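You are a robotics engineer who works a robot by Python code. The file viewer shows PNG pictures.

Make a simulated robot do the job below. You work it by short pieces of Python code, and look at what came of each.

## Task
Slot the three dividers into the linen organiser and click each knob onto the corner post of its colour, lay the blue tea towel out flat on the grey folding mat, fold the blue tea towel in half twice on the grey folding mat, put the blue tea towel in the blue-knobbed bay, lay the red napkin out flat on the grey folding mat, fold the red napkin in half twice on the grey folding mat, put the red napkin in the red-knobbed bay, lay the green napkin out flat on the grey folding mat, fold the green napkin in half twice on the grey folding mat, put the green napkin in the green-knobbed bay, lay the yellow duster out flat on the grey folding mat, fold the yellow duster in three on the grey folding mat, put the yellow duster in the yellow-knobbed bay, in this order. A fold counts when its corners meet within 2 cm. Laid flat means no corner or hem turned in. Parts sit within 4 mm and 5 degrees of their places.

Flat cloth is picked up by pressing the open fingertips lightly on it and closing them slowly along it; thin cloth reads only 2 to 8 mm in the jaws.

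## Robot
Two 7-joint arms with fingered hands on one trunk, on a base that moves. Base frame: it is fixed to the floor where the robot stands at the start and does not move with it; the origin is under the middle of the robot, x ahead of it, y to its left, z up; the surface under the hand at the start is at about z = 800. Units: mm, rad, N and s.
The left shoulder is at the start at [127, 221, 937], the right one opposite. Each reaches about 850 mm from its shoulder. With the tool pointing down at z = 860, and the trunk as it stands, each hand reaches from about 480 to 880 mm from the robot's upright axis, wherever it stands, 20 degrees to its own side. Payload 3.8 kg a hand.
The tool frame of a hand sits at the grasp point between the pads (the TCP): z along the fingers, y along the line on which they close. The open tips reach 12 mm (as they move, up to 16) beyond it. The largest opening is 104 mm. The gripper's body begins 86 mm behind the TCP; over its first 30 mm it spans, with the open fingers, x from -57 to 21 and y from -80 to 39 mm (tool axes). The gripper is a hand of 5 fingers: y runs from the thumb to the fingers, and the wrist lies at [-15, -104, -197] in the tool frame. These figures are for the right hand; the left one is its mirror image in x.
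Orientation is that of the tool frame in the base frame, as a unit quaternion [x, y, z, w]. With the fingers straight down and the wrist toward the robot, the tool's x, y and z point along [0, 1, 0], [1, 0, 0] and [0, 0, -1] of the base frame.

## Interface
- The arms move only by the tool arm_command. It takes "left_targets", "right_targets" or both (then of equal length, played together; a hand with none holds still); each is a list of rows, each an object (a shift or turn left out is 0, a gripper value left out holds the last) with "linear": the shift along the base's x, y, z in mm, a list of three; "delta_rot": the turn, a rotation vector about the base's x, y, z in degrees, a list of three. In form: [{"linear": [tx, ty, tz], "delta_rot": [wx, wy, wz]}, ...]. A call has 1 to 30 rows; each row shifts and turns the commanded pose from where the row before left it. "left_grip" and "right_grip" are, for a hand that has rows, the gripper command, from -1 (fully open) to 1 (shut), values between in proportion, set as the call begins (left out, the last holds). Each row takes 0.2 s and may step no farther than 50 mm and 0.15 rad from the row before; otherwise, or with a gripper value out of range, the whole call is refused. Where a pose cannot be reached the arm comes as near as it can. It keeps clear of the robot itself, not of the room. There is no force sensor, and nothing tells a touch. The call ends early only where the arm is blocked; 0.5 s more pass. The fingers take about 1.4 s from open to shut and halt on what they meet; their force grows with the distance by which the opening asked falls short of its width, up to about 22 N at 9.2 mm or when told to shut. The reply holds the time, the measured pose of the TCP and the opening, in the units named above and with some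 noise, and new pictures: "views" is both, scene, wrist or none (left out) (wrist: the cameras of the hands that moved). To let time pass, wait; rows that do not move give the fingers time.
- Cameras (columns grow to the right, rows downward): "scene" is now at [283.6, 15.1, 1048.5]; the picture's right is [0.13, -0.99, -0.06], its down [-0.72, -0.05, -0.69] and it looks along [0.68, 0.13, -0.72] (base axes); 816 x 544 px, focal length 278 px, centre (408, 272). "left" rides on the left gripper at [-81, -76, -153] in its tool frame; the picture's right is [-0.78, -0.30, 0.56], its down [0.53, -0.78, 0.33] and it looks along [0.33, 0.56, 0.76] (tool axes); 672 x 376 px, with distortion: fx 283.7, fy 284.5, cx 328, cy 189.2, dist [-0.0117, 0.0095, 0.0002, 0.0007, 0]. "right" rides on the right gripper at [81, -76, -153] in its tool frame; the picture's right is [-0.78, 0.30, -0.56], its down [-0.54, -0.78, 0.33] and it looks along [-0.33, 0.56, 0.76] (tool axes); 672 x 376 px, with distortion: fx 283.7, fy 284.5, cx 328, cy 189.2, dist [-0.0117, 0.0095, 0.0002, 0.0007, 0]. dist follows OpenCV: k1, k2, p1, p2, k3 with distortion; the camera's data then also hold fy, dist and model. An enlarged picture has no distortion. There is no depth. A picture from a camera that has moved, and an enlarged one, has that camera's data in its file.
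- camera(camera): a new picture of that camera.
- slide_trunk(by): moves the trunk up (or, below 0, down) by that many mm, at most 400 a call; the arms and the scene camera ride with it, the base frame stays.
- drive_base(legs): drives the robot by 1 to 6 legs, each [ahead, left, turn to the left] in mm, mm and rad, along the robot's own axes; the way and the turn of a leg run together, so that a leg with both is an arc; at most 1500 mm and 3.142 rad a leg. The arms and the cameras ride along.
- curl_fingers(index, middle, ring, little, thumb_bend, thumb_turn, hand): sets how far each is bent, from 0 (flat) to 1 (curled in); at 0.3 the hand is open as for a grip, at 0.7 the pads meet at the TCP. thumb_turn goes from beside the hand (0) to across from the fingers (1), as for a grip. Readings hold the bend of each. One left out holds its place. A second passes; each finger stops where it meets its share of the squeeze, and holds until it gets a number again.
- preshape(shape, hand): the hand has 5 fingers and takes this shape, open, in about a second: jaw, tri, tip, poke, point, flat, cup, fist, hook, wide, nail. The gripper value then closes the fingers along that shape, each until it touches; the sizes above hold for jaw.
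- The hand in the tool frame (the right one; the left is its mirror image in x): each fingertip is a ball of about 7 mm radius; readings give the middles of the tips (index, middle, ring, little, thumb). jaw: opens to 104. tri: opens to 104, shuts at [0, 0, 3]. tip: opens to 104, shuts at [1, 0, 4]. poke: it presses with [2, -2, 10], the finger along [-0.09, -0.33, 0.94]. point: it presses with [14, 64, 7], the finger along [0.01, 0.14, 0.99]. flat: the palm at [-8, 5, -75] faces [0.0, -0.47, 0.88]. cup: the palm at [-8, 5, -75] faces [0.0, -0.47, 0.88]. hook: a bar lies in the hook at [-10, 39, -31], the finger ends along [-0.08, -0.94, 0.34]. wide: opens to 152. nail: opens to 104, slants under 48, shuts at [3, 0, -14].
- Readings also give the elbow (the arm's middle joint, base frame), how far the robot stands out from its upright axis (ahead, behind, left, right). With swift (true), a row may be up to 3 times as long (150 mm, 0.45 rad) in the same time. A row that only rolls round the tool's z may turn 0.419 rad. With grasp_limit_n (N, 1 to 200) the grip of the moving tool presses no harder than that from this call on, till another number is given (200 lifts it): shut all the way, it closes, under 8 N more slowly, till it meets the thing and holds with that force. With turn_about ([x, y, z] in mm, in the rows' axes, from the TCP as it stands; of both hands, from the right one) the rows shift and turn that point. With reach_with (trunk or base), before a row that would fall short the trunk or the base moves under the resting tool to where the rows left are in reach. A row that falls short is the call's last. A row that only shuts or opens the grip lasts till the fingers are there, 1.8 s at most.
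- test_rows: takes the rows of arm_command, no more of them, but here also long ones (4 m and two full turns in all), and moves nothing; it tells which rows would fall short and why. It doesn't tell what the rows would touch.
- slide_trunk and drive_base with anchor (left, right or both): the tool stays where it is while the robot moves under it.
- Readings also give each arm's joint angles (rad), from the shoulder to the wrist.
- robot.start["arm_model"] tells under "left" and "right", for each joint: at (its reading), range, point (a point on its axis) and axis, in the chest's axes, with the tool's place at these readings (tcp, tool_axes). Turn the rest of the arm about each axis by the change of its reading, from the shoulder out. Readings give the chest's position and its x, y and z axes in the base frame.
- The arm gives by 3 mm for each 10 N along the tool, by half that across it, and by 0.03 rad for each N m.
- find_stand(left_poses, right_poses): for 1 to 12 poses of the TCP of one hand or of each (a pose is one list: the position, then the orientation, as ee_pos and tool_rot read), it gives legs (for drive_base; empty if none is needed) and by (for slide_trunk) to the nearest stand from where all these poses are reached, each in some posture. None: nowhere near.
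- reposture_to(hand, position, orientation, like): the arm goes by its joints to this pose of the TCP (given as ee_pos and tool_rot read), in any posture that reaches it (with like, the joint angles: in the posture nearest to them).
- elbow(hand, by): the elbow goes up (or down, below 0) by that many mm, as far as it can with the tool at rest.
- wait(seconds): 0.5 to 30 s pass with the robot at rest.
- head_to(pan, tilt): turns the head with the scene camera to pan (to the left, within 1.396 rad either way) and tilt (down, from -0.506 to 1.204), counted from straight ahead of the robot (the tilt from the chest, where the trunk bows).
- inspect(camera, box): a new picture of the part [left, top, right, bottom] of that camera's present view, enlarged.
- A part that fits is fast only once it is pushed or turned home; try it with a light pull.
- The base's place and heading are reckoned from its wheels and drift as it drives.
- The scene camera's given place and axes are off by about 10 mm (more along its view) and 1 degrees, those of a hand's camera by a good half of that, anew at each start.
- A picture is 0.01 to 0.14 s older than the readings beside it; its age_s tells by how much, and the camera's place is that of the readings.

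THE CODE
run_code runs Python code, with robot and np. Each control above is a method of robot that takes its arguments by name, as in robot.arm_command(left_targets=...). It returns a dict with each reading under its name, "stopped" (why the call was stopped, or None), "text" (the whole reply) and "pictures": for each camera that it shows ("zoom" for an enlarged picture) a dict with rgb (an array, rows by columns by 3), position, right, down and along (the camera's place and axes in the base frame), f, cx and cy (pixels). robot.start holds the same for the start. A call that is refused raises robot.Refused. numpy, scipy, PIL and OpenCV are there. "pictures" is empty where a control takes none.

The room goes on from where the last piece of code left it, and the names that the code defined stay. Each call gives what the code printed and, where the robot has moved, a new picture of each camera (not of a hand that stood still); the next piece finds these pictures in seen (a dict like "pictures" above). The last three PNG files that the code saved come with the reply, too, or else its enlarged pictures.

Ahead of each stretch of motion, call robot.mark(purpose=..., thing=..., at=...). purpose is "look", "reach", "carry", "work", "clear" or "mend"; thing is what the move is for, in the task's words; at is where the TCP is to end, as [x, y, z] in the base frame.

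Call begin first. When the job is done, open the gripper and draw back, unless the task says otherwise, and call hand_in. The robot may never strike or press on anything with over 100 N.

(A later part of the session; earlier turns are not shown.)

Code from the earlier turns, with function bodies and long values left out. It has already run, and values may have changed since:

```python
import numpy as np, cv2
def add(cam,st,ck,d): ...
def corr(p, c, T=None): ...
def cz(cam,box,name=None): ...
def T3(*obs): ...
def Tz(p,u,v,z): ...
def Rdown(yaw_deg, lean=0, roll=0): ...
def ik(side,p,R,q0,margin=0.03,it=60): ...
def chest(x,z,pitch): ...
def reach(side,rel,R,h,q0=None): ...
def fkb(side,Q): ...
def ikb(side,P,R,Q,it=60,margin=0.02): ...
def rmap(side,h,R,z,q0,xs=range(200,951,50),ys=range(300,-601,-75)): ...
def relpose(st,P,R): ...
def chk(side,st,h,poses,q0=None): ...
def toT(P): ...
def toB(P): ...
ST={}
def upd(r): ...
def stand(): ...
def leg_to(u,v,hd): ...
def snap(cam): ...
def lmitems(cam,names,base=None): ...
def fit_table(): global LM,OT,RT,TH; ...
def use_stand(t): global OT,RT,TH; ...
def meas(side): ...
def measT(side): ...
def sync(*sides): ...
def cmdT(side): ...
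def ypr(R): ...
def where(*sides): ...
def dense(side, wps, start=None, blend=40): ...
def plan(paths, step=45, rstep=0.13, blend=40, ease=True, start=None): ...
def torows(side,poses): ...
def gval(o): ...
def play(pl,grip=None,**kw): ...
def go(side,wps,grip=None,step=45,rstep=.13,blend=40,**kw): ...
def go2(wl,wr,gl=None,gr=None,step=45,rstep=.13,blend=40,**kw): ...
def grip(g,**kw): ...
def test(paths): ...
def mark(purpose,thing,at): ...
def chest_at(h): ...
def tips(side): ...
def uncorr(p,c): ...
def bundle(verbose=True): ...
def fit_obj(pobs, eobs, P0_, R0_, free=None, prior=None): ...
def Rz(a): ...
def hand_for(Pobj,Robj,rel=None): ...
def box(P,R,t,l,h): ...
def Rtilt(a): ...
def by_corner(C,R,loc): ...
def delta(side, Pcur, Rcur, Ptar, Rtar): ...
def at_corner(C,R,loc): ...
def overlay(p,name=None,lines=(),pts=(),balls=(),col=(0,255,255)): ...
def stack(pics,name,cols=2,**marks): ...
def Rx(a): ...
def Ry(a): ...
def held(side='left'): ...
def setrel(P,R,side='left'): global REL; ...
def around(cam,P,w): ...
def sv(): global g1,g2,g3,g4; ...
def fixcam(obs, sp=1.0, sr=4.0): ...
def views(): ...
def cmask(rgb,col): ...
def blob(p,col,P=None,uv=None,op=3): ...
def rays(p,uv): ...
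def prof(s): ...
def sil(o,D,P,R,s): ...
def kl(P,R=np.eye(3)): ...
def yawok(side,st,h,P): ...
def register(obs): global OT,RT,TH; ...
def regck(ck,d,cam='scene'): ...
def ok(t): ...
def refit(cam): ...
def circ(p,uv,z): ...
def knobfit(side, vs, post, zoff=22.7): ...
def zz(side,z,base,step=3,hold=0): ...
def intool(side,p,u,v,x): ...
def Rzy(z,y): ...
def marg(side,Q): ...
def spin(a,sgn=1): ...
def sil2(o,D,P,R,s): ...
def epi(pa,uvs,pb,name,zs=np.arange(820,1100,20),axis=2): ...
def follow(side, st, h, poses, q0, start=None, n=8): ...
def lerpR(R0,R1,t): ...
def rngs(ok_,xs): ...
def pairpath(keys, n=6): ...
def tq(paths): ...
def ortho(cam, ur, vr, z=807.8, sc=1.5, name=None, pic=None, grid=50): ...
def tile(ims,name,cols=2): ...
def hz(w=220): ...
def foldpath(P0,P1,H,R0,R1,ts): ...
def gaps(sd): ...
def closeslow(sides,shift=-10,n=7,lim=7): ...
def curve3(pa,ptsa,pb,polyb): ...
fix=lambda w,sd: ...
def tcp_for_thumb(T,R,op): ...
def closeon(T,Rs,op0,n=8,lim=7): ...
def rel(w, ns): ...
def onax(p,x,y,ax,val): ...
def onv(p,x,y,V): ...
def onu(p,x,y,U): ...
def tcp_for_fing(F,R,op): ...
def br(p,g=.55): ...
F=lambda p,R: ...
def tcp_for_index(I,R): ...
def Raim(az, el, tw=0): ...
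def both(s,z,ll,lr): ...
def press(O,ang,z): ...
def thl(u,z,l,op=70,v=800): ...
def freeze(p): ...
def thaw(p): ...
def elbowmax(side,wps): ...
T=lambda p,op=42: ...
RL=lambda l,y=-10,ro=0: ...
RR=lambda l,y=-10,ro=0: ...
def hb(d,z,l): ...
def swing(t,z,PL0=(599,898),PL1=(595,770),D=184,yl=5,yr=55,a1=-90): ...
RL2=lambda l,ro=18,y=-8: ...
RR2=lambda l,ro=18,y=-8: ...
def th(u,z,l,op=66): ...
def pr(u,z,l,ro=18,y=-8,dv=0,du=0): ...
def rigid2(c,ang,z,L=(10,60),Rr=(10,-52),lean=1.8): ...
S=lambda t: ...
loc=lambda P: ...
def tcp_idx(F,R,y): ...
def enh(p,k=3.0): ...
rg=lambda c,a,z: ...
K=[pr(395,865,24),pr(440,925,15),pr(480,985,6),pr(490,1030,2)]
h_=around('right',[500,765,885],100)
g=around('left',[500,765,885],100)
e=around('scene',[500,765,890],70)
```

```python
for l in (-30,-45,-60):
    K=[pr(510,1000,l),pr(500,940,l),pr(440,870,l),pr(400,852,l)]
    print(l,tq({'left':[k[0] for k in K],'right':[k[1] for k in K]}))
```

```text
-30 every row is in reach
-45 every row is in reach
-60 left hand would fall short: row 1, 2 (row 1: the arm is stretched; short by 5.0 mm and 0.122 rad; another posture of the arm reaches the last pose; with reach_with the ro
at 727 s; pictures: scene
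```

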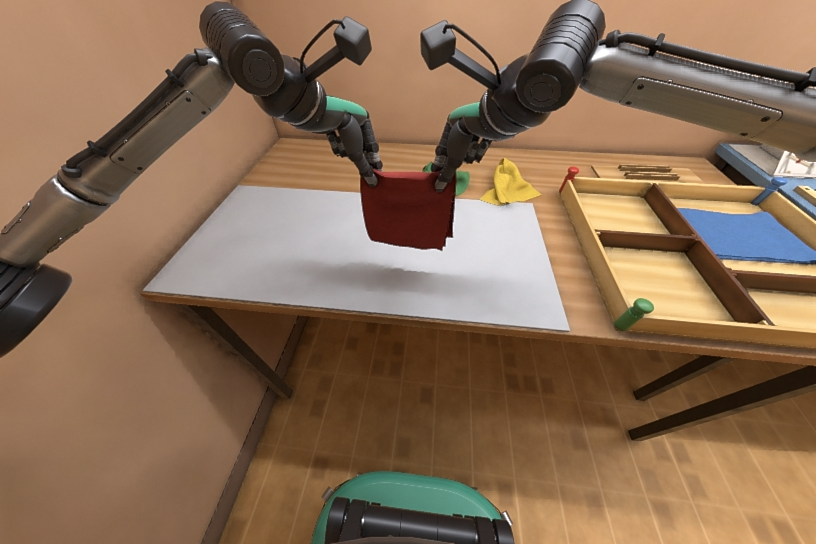

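```python
K=[pr(510,1005,-25),pr(525,975,-45)]
t=tq({'left':[k[0] for k in K],'right':[k[1] for k in K]});print(t)
if t.startswith('every'):
    mark('mend','red napkin',K[-1][0][0])
    r=go2([k[0] for k in K],[k[1] for k in K],step=25,rstep=.1)
    print(gaps('left'),gaps('right'))
    e=around('scene',[505,830,900],220);e2_=around('scene',[500,765,850],90)
    stack([enh(e,2),enh(e2_,2.5)],'s.png',cols=2)
    h_=around('right',[505,765,850],130);g=around('left',[505,765,850],130)
    stack([enh(g,2),enh(h_,2)],'h.png')
```

```text
right hand would fall short: row 2 (row 2: the arm is stretched; short by 3.0 mm and 0.035 rad; the last pose is in reach with the trunk moved by -50.0 mm; with reach_wit
at 727 s; pictures: scene
```

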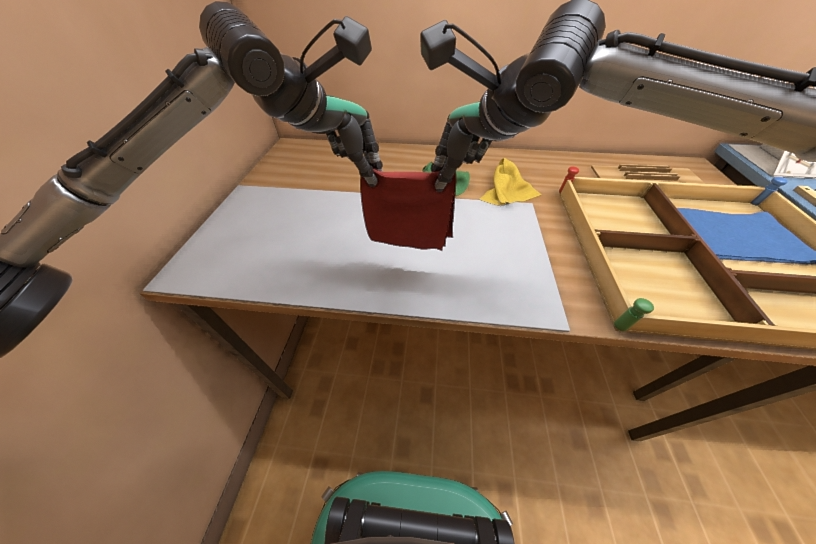

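```python
K=[pr(500,1003,-25),pr(508,972,-45)]
t=tq({'left':[k[0] for k in K],'right':[k[1] for k in K]});print(t)
if t.startswith('every'):
    mark('mend','red napkin',K[-1][0][0])
    r=go2([k[0] for k in K],[k[1] for k in K],step=25,rstep=.1)
    print(gaps('left'),gaps('right'))
    e=around('scene',[490,830,900],220);e2_=around('scene',[485,765,850],90)
    stack([enh(e,2),enh(e2_,2.5)],'s.png',cols=2)
    h_=around('right',[490,765,850],130);g=around('left',[490,765,850],130)
    stack([enh(g,2),enh(h_,2)],'h.png')
```

```text
every row is in reach
[16.4 19.4] [17. 20.]
at 730 s; pictures: scene, right, left, s.png, h.png
```

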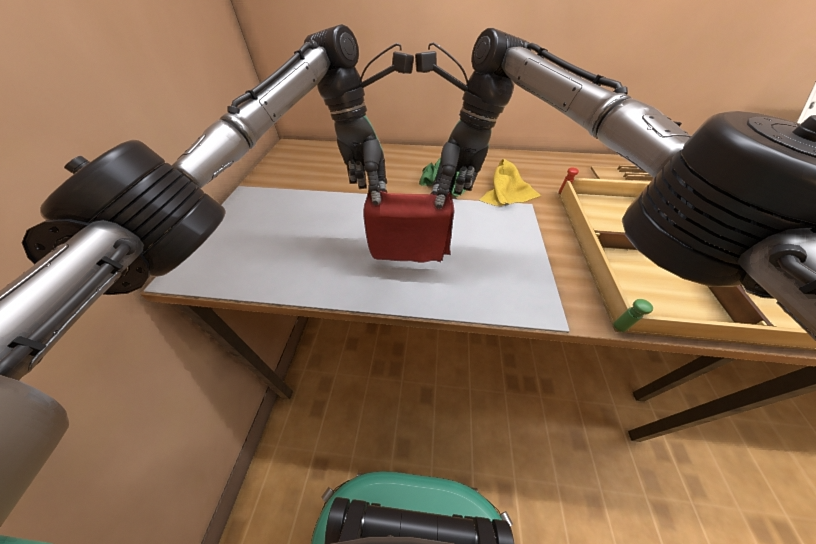

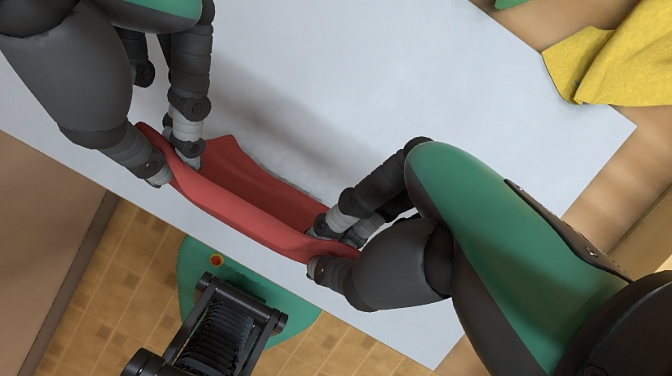

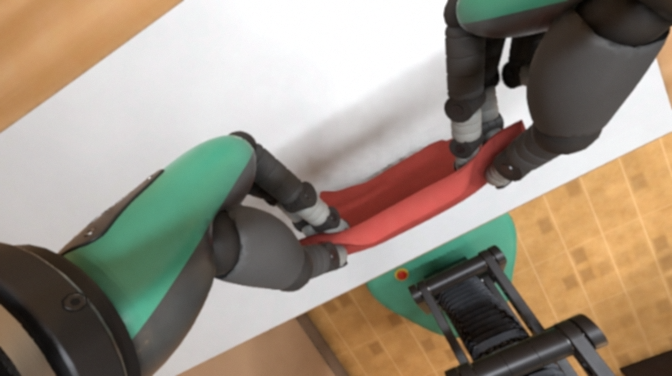

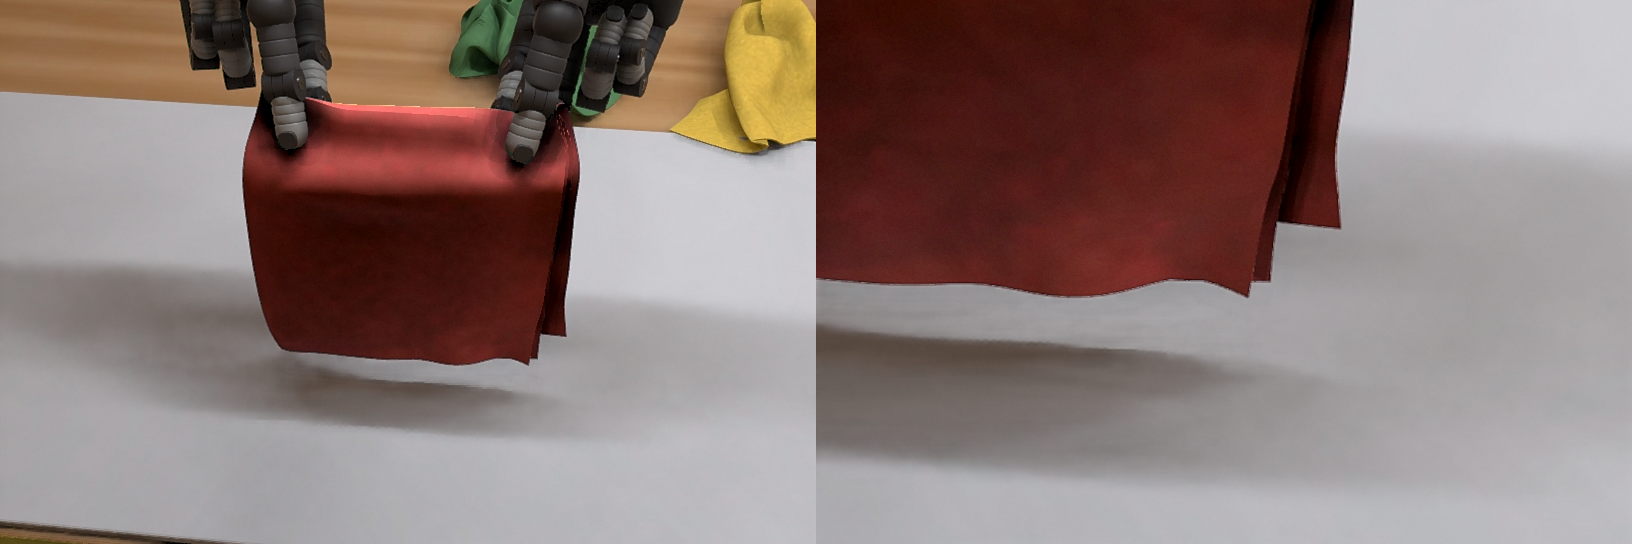

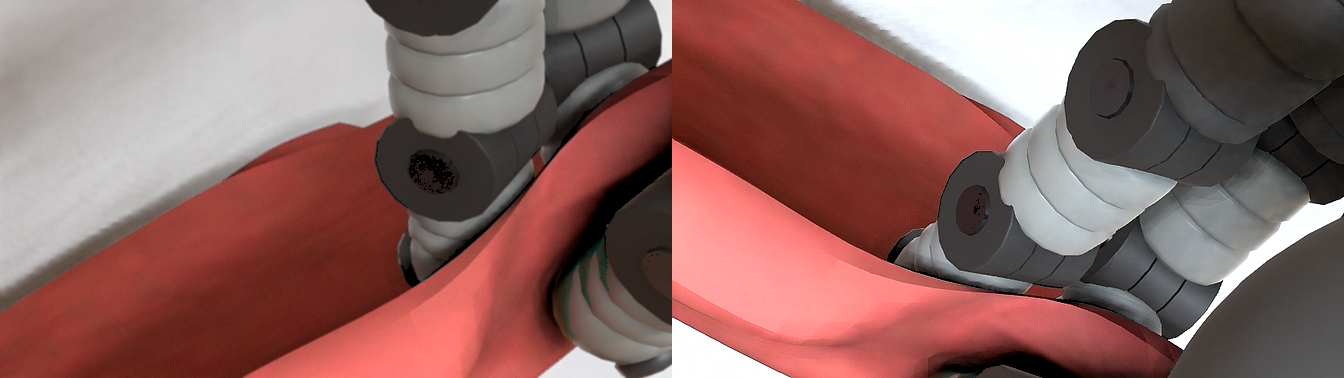

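```python
K=[pr(500,945,-45),pr(482,912,-45),pr(462,882,-44)]
r=go2([k[0] for k in K],[k[1] for k in K],step=16,rstep=.1)
e=around('scene',[480,830,830],220)
stack([enh(e,2)],'s.png',cols=1)
h_=around('right',[500,800,812],200);g=around('left',[500,800,812],200)
stack([enh(g,2),enh(h_,2)],'h.png')
```

```text
at 733 s; pictures: scene, right, left, s.png, h.png
```

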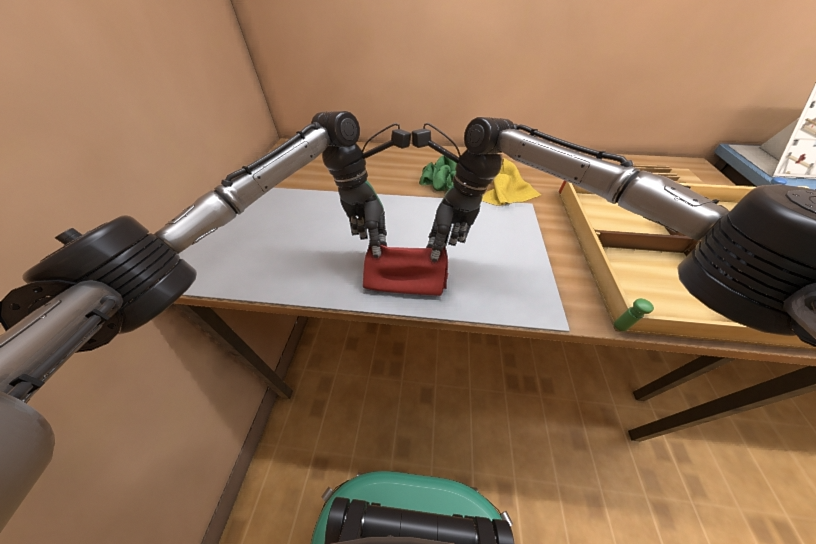

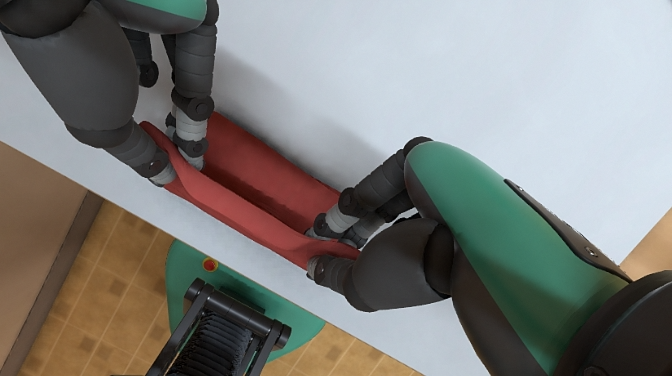

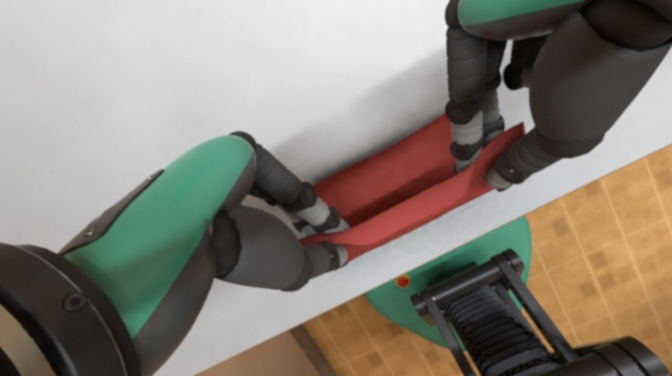

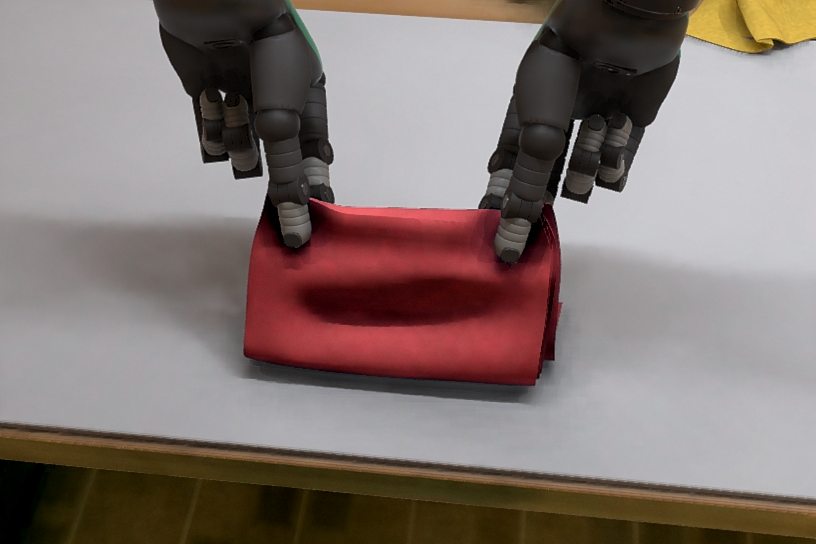

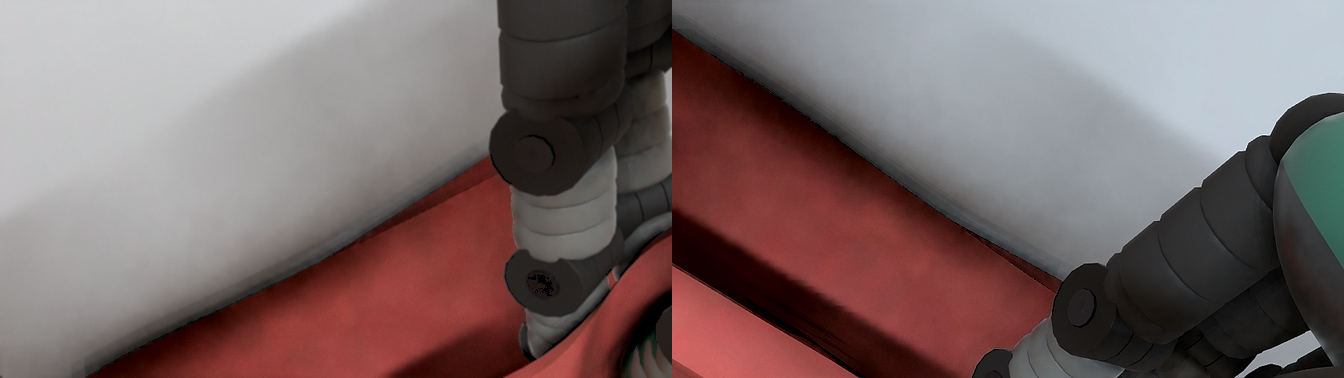

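```python
K=[pr(490,925,-42),pr(535,958,-33),pr(562,958,-28),pr(562,935,-28),pr(552,905,-31),pr(522,878,-38),pr(480,860,-42),pr(445,852,-42)]
t=tq({'left':[k[0] for k in K],'right':[k[1] for k in K]});print(t)
if t.startswith('every'):
    mark('mend','red napkin',K[-1][0][0])
    r=go2([k[0] for k in K[:6]],[k[1] for k in K[:6]],step=17,rstep=.1,blend=12)
    e=around('scene',[520,830,830],220)
    stack([enh(e,2)],'s.png',cols=1)
    h_=around('right',[540,800,812],200);g=around('left',[540,800,812],200)
    stack([enh(g,2),enh(h_,2)],'h.png')
```

```text
every row is in reach
at 737 s; pictures: scene, right, left, s.png, h.png
```

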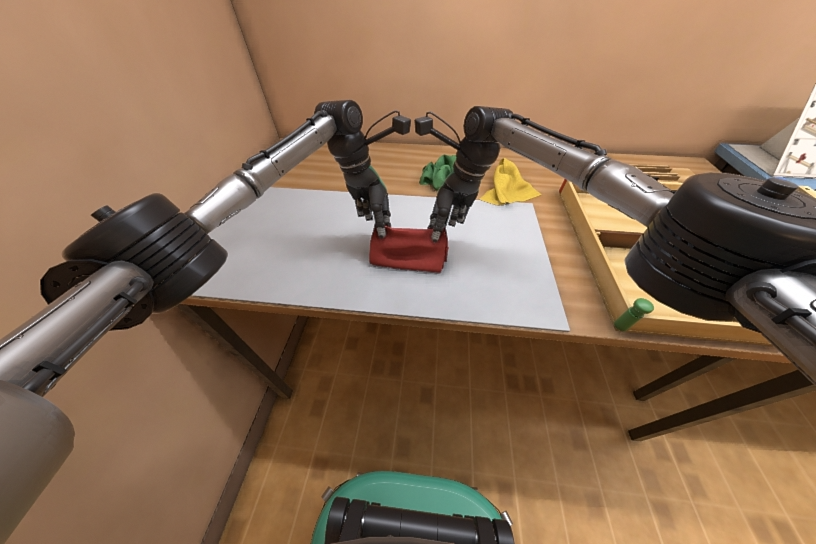

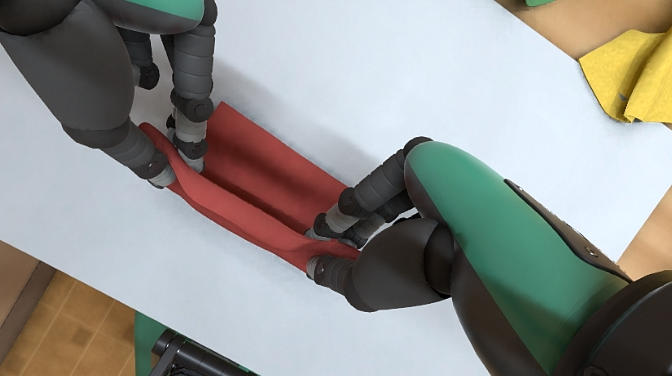

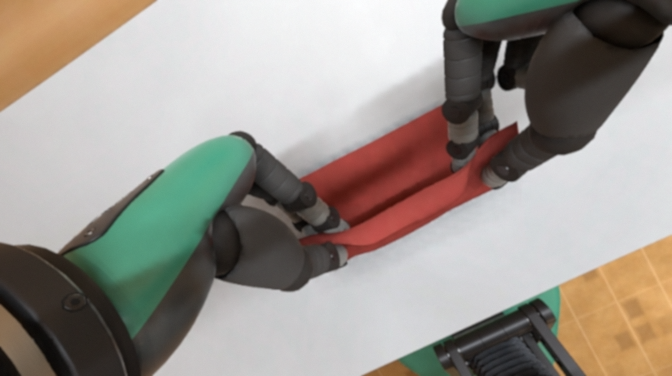

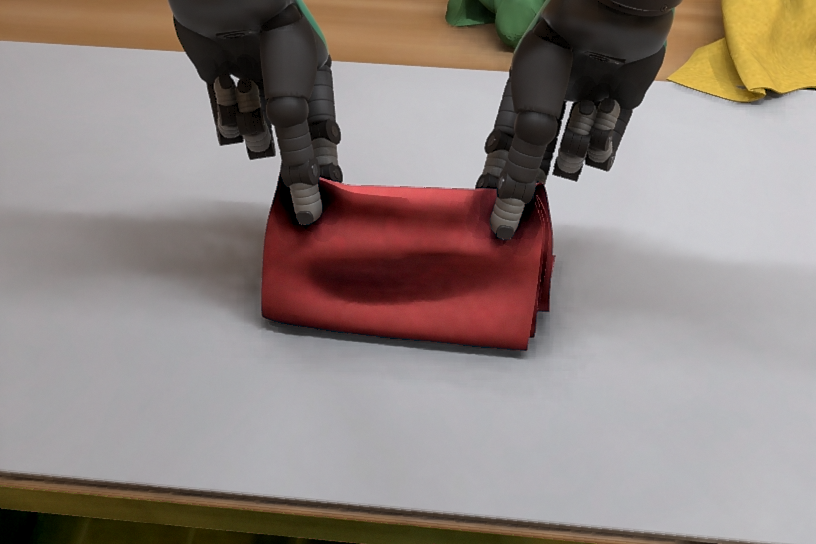

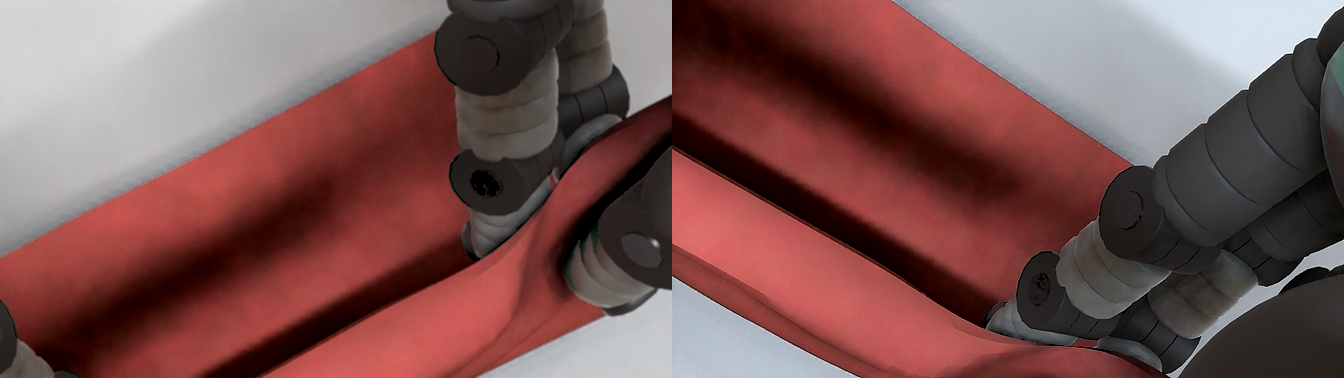

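```python
K=[pr(480,862,-41),pr(438,850,-41)]
r=go2([k[0] for k in K],[k[1] for k in K],step=15,rstep=.1,blend=12)
e=around('scene',[480,830,830],240)
stack([enh(e,2)],'s.png',cols=1)
h_=around('right',[520,800,812],260);g=around('left',[520,800,812],260)
stack([enh(g,2),enh(h_,2)],'h.png')
```

```text
at 739 s; pictures: scene, right, left, s.png, h.png
```

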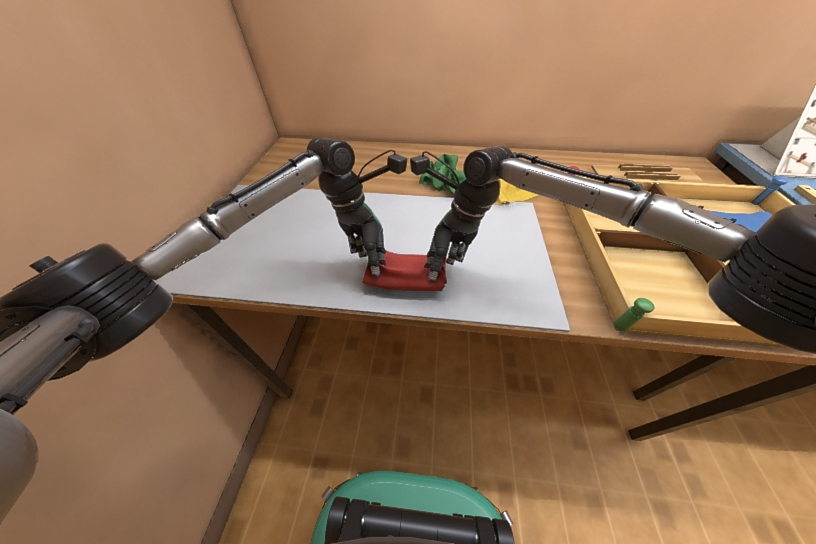

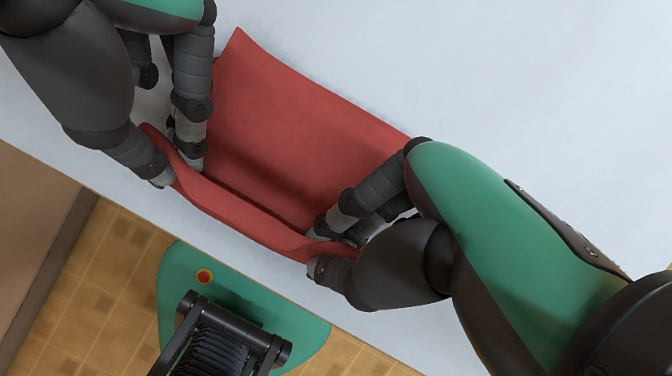

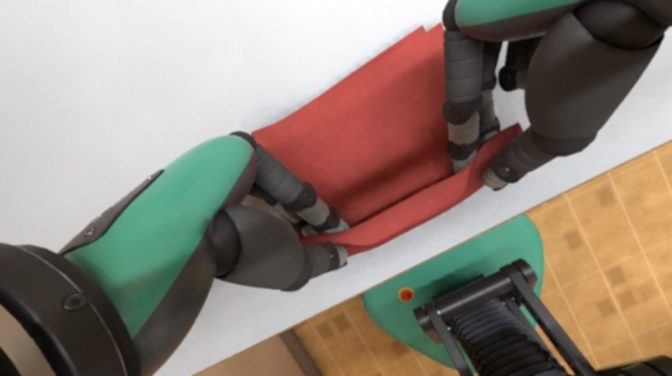

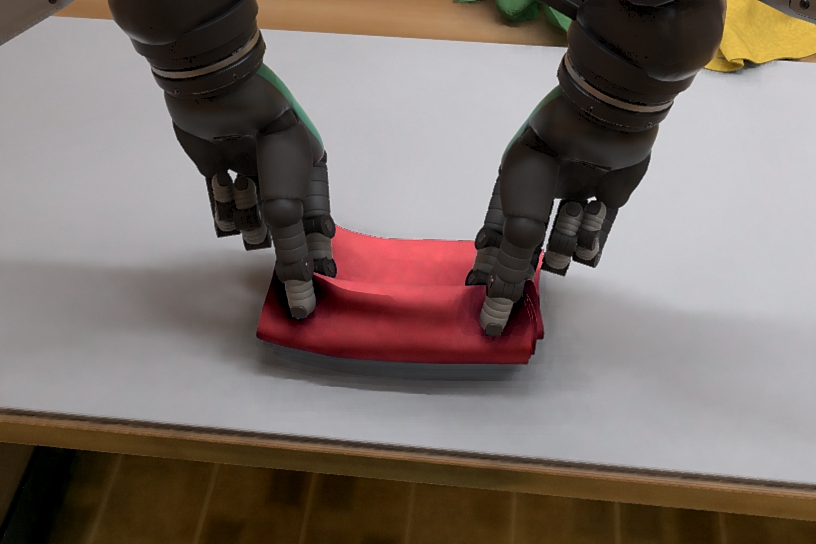

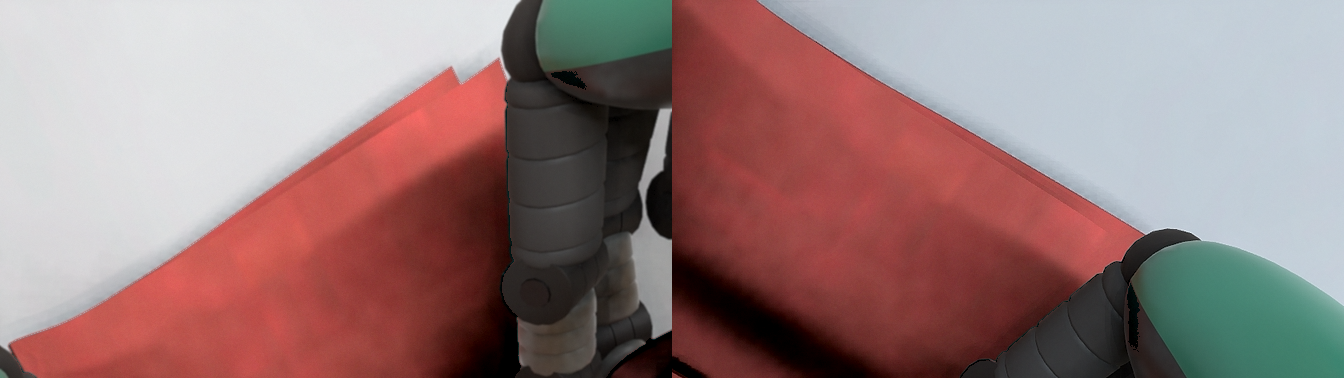

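```python
print(Tz(g,451,67,813),Tz(g,499,58,815))
K=[pr(434,853,-41),pr(428,858,-40),pr(420,862,-38),pr(410,866,-34),pr(400,872,-28),pr(392,882,-21),pr(388,896,-14),pr(390,910,-8)]
mark('clear','red napkin',K[-1][0][0])
r=play({'left':[k[0] for k in K],'right':[k[1] for k in K]},{'left':44,'right':44},grasp_limit_n=200)
h_=around('right',[520,780,812],200);g=around('left',[520,780,812],200)
stack([enh(g,2),enh(h_,2)],'h.png')
im,raw,_=ortho('scene',(330,600),(690,970),name='o.png',sc=2.4,z=812)
```

```text
[531.91 759.02 813.  ] [526.98 747.91 815.  ]
at 741 s; pictures: scene, right, left, h.png, o.png
```

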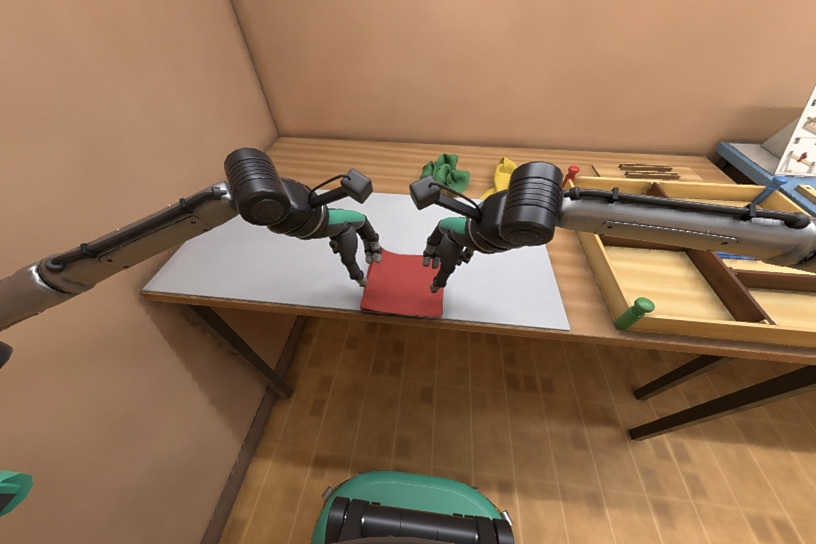

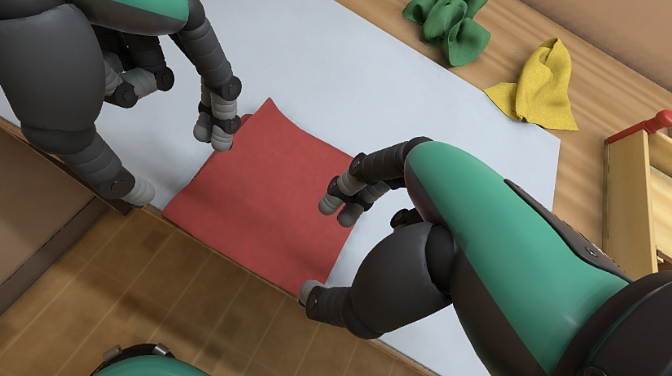

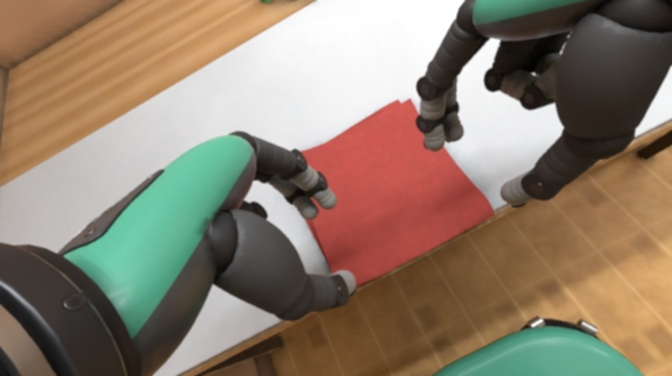

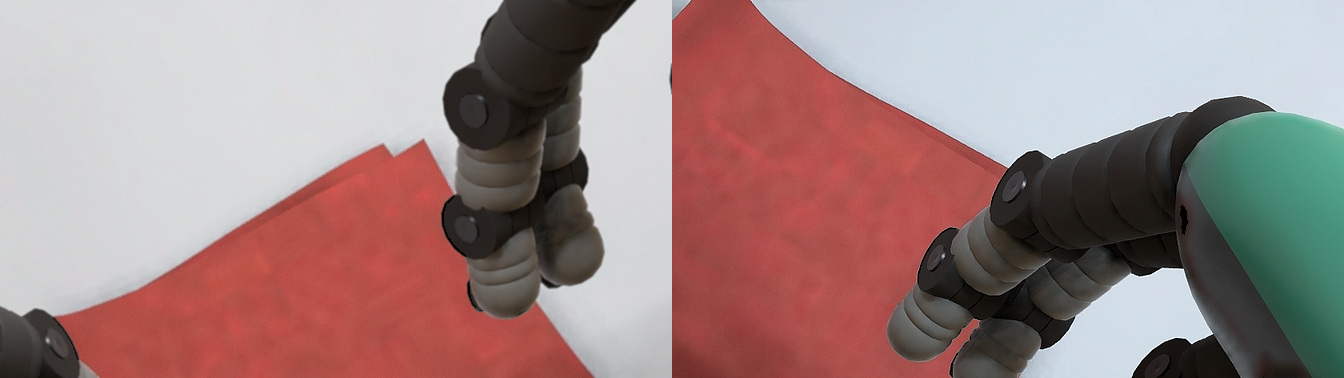

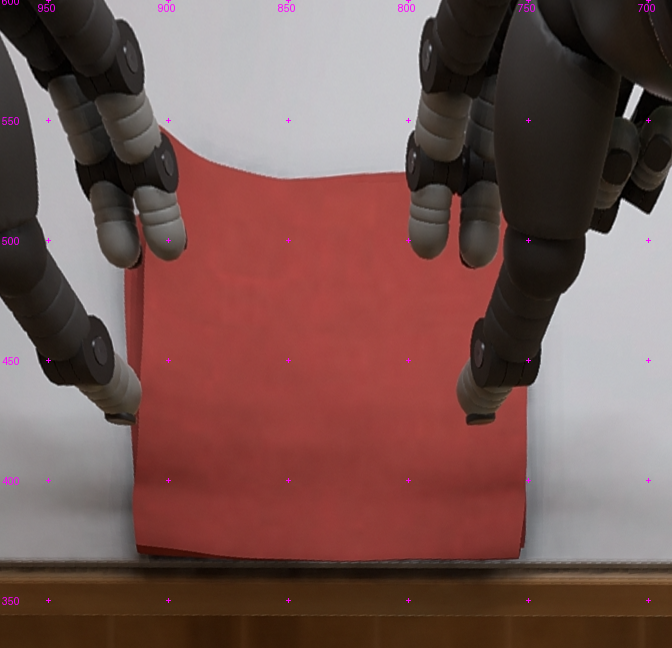

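```python
def turnpose(c,a,z,delta=65,off=(6,14),half=50,lean=2.9):
    ar=np.radians(a);M=np.array([[np.cos(ar),-np.sin(ar)],[np.sin(ar),np.cos(ar)]])
    return rigid2(np.array(c)+M@np.array(off),a+delta,z,L=(0,half),Rr=(0,-half),lean=lean)
c0=np.array([448,833.]);c1=np.array([419,830.])
def tp(t,z): return turnpose(c0*(1-t)+c1*t+np.array([26*np.sin(np.pi*t),0]),-90*t,z)
K=[tp(0,870),tp(0,840),tp(0,819)]
K2=[tp(t,818.4) for t in (.25,.5,.75,1)]
t=tq({'left':[k[0] for k in K+K2],'right':[k[1] for k in K+K2]});print(t)
print(np.round([K[2][0][0],K[2][1][0],K2[-1][0][0],K2[-1][1][0]]))
print(ST['stands out'])
```

```text
every row is in reach
[[409. 868. 819.]
 [499. 826. 819.]
 [454. 869. 818.]
 [412. 779. 818.]]
[529.0, 355.0, 532.0, 451.0]
at 741 s; pictures: scene
```

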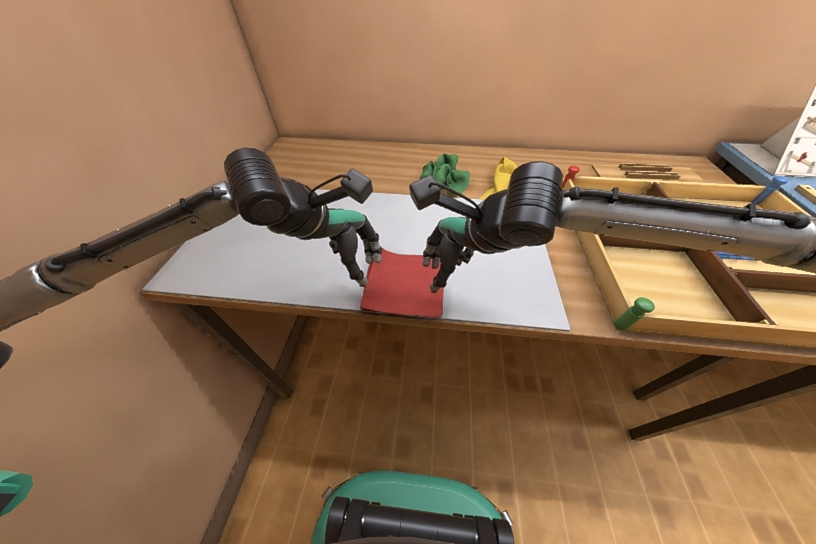

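```python
k=K[0]
wl,wr=pairpath([(k[0][0],k[0][1],k[1][0],k[1][1])],n=5)
mark('reach','red napkin',K[2][0][0])
r=go2(wl,wr,gl=50,gr=50,step=35,blend=15)
h_=around('right',[515,758,812],110);g=around('left',[515,758,812],110);h2=around('right',[440,755,812],150);g2=around('left',[440,755,812],150)
stack([enh(g,2),enh(h_,2),enh(g2,2),enh(h2,2)],'h.png')
im,raw,_=ortho('scene',(330,600),(690,970),name='o.png',sc=2.4,z=812)
```

```text
at 743 s; pictures: scene, right, left, h.png, o.png
```

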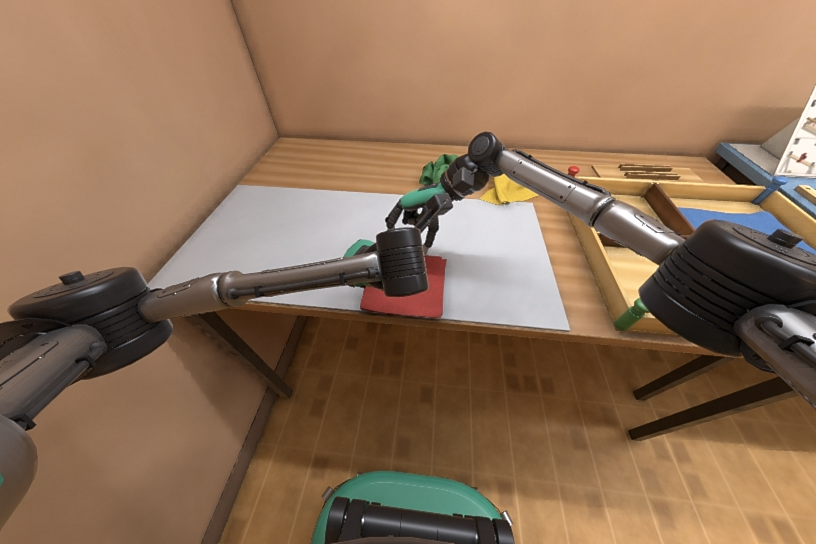

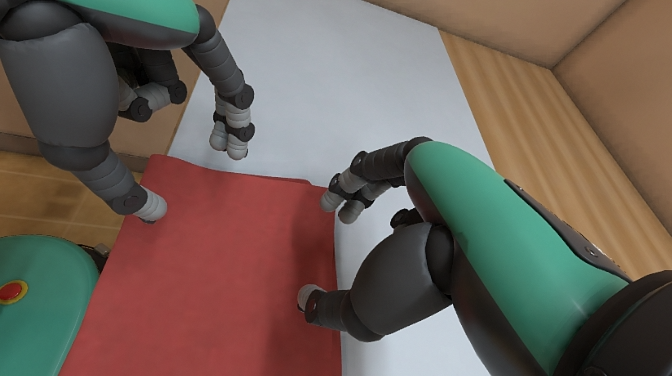

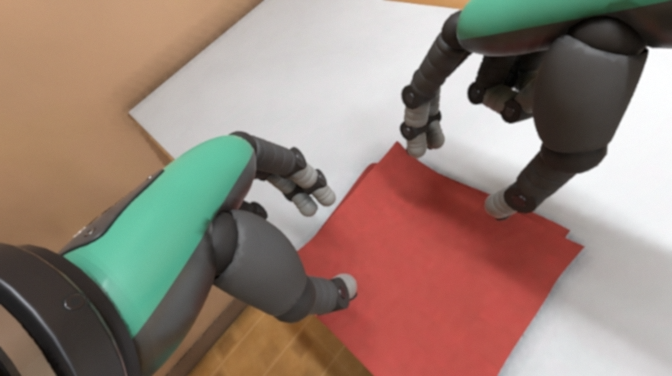

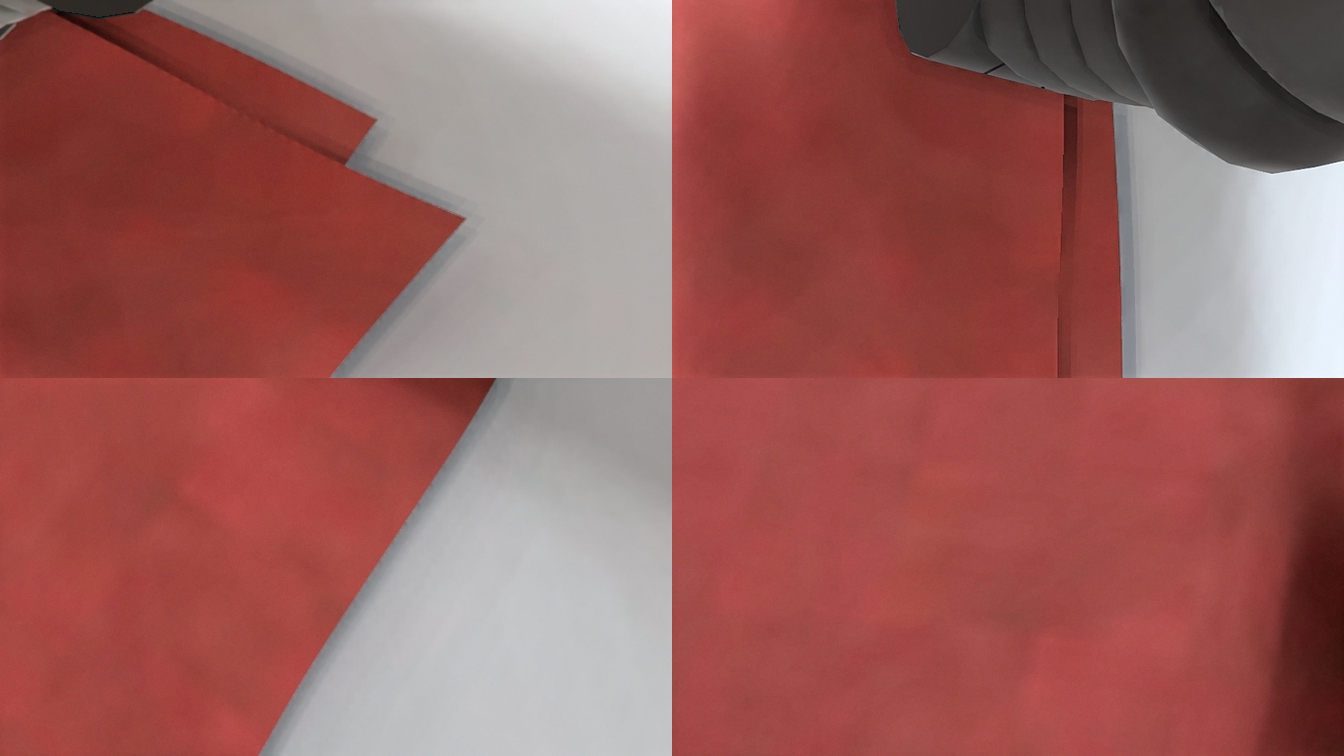

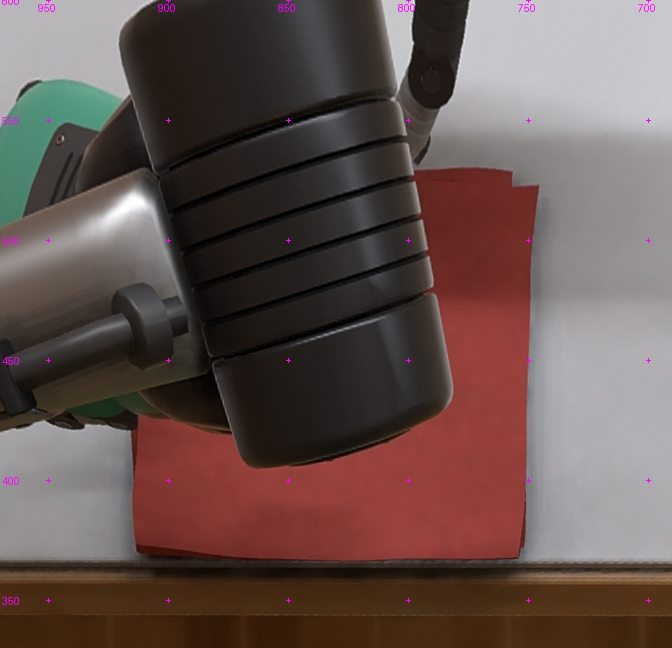

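```python
def tp(t,z): return turnpose(c0*(1-t)+c1*t+np.array([26*np.sin(np.pi*t),0]),-90*t,z,off=(2,14))
K=[tp(0,z) for z in (852,836,826,820.5,818.4)]
mark('work','red napkin',tp(1,818.4)[0][0])
r=play({'left':[k[0] for k in K],'right':[k[1] for k in K]})
print(toT(tips('left'))[[0,1,4]],toT(tips('right'))[[0,1,4]])
n=18
K=[tp(S(t),818.3) for t in np.linspace(0,1,n+1)[1:]]
r=play({'left':[k[0] for k in K],'right':[k[1] for k in K]})
print(toT(tips('left'))[[0,1,4]],toT(tips('right'))[[0,1,4]])
e=around('scene',[345,830,810],200);stack([enh(e,2)],'s.png',cols=1)
im,raw,_=ortho('scene',(300,560),(690,970),name='o.png',sc=2.2,z=812)
```

```text
[[426.89 893.47 821.71]
 [413.23 901.66 816.04]
 [387.48 841.74 817.54]] [[494.87 861.18 821.69]
 [511.94 856.72 815.47]
 [485.23 797.05 816.1 ]]
[[476.74 851.9  820.5 ]
 [484.98 865.55 814.88]
 [425.14 891.87 816.09]] [[445.57 784.16 823.16]
 [441.45 768.53 817.54]
 [381.52 794.11 817.29]]
at 749 s; pictures: scene, right, left, s.png, o.png
```

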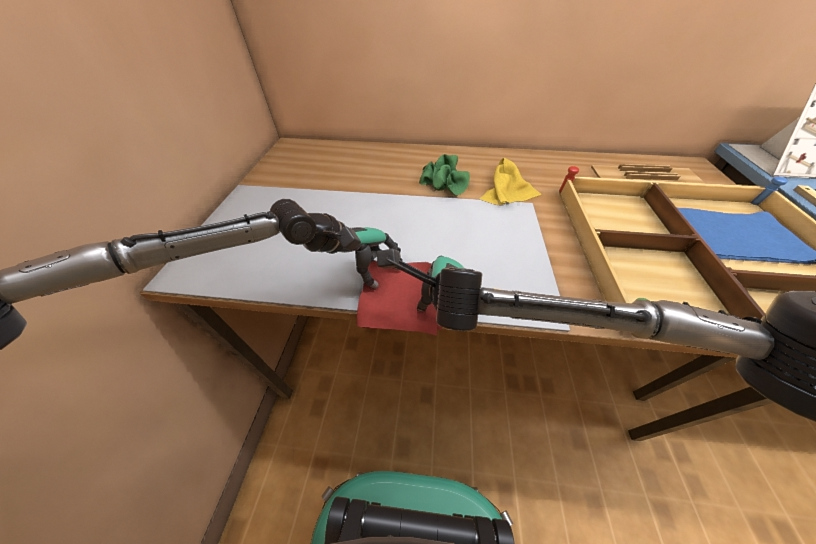

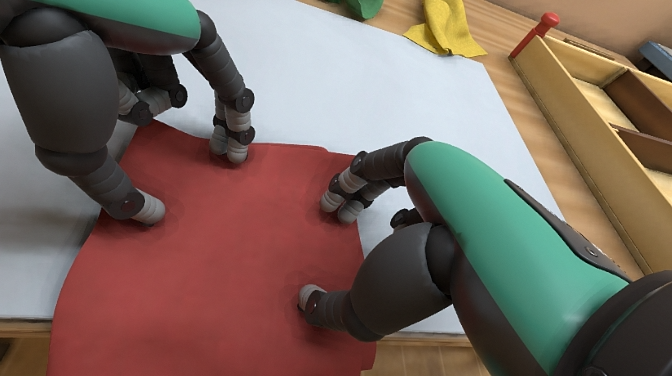

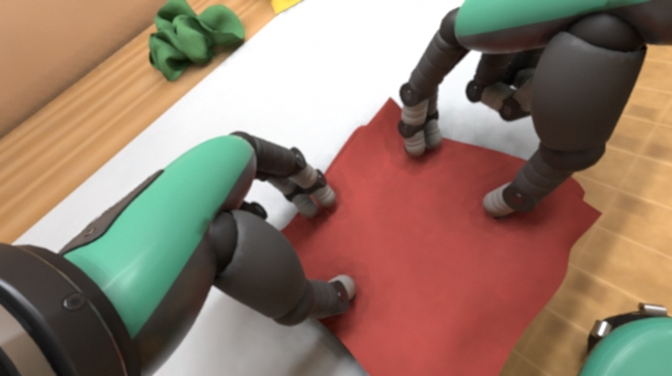

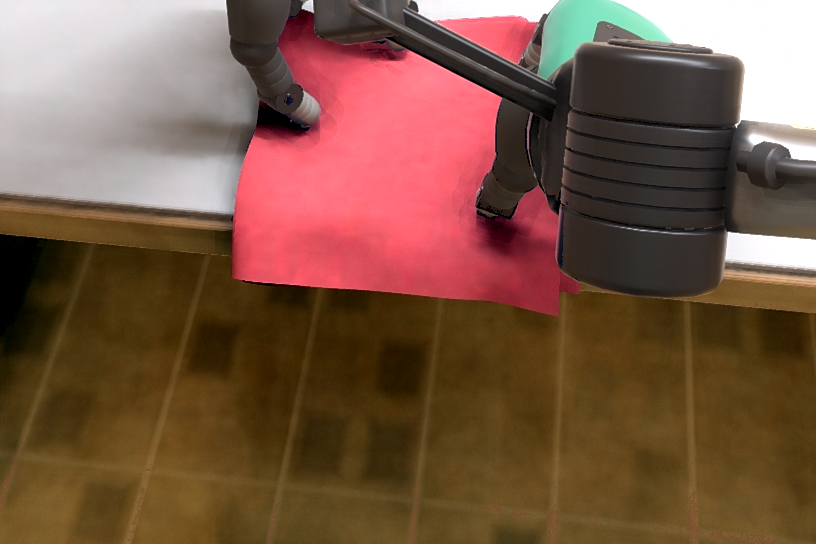

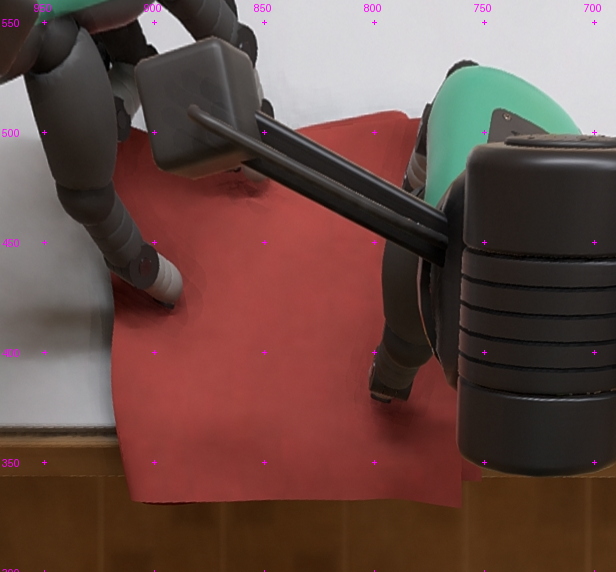

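```python
vl,vr=890,778
op=76
Pl,Rl=cmdT('left');Pr,Rr=cmdT('right')
K=[th(340,856,20,op),th(305,820,38,op),th(312,778,42,op)]
wl=[(Pl+[0,0,18],Rl)];wr=[(Pr+[0,0,18],Rr)]
mark('reach','red napkin',K[-1][0][0])
r=play({'left':[(Pl+[0,0,8],Rl)]+wl,'right':[(Pr+[0,0,8],Rr)]+wr})
a_,b_=pairpath([(K[0][0][0],K[0][0][1],K[0][1][0],K[0][1][1])],n=3)
wl=a_+[k[0] for k in K[1:]];wr=b_+[k[1] for k in K[1:]]
t=tq({'left':wl,'right':wr});print(t)
if t.startswith('every'):
    r=go2(wl,wr,gl=op,gr=op,step=30,blend=14)
    stack([br(around('left',[355,790,805],150),.7),br(around('right',[355,870,805],150),.7)],'h.png')
    im,raw,_=ortho('scene',(300,560),(690,970),name='o.png',sc=2.2,z=812)
```

```text
every row is in reach
at 752 s; pictures: scene, right, left, h.png, o.png
```

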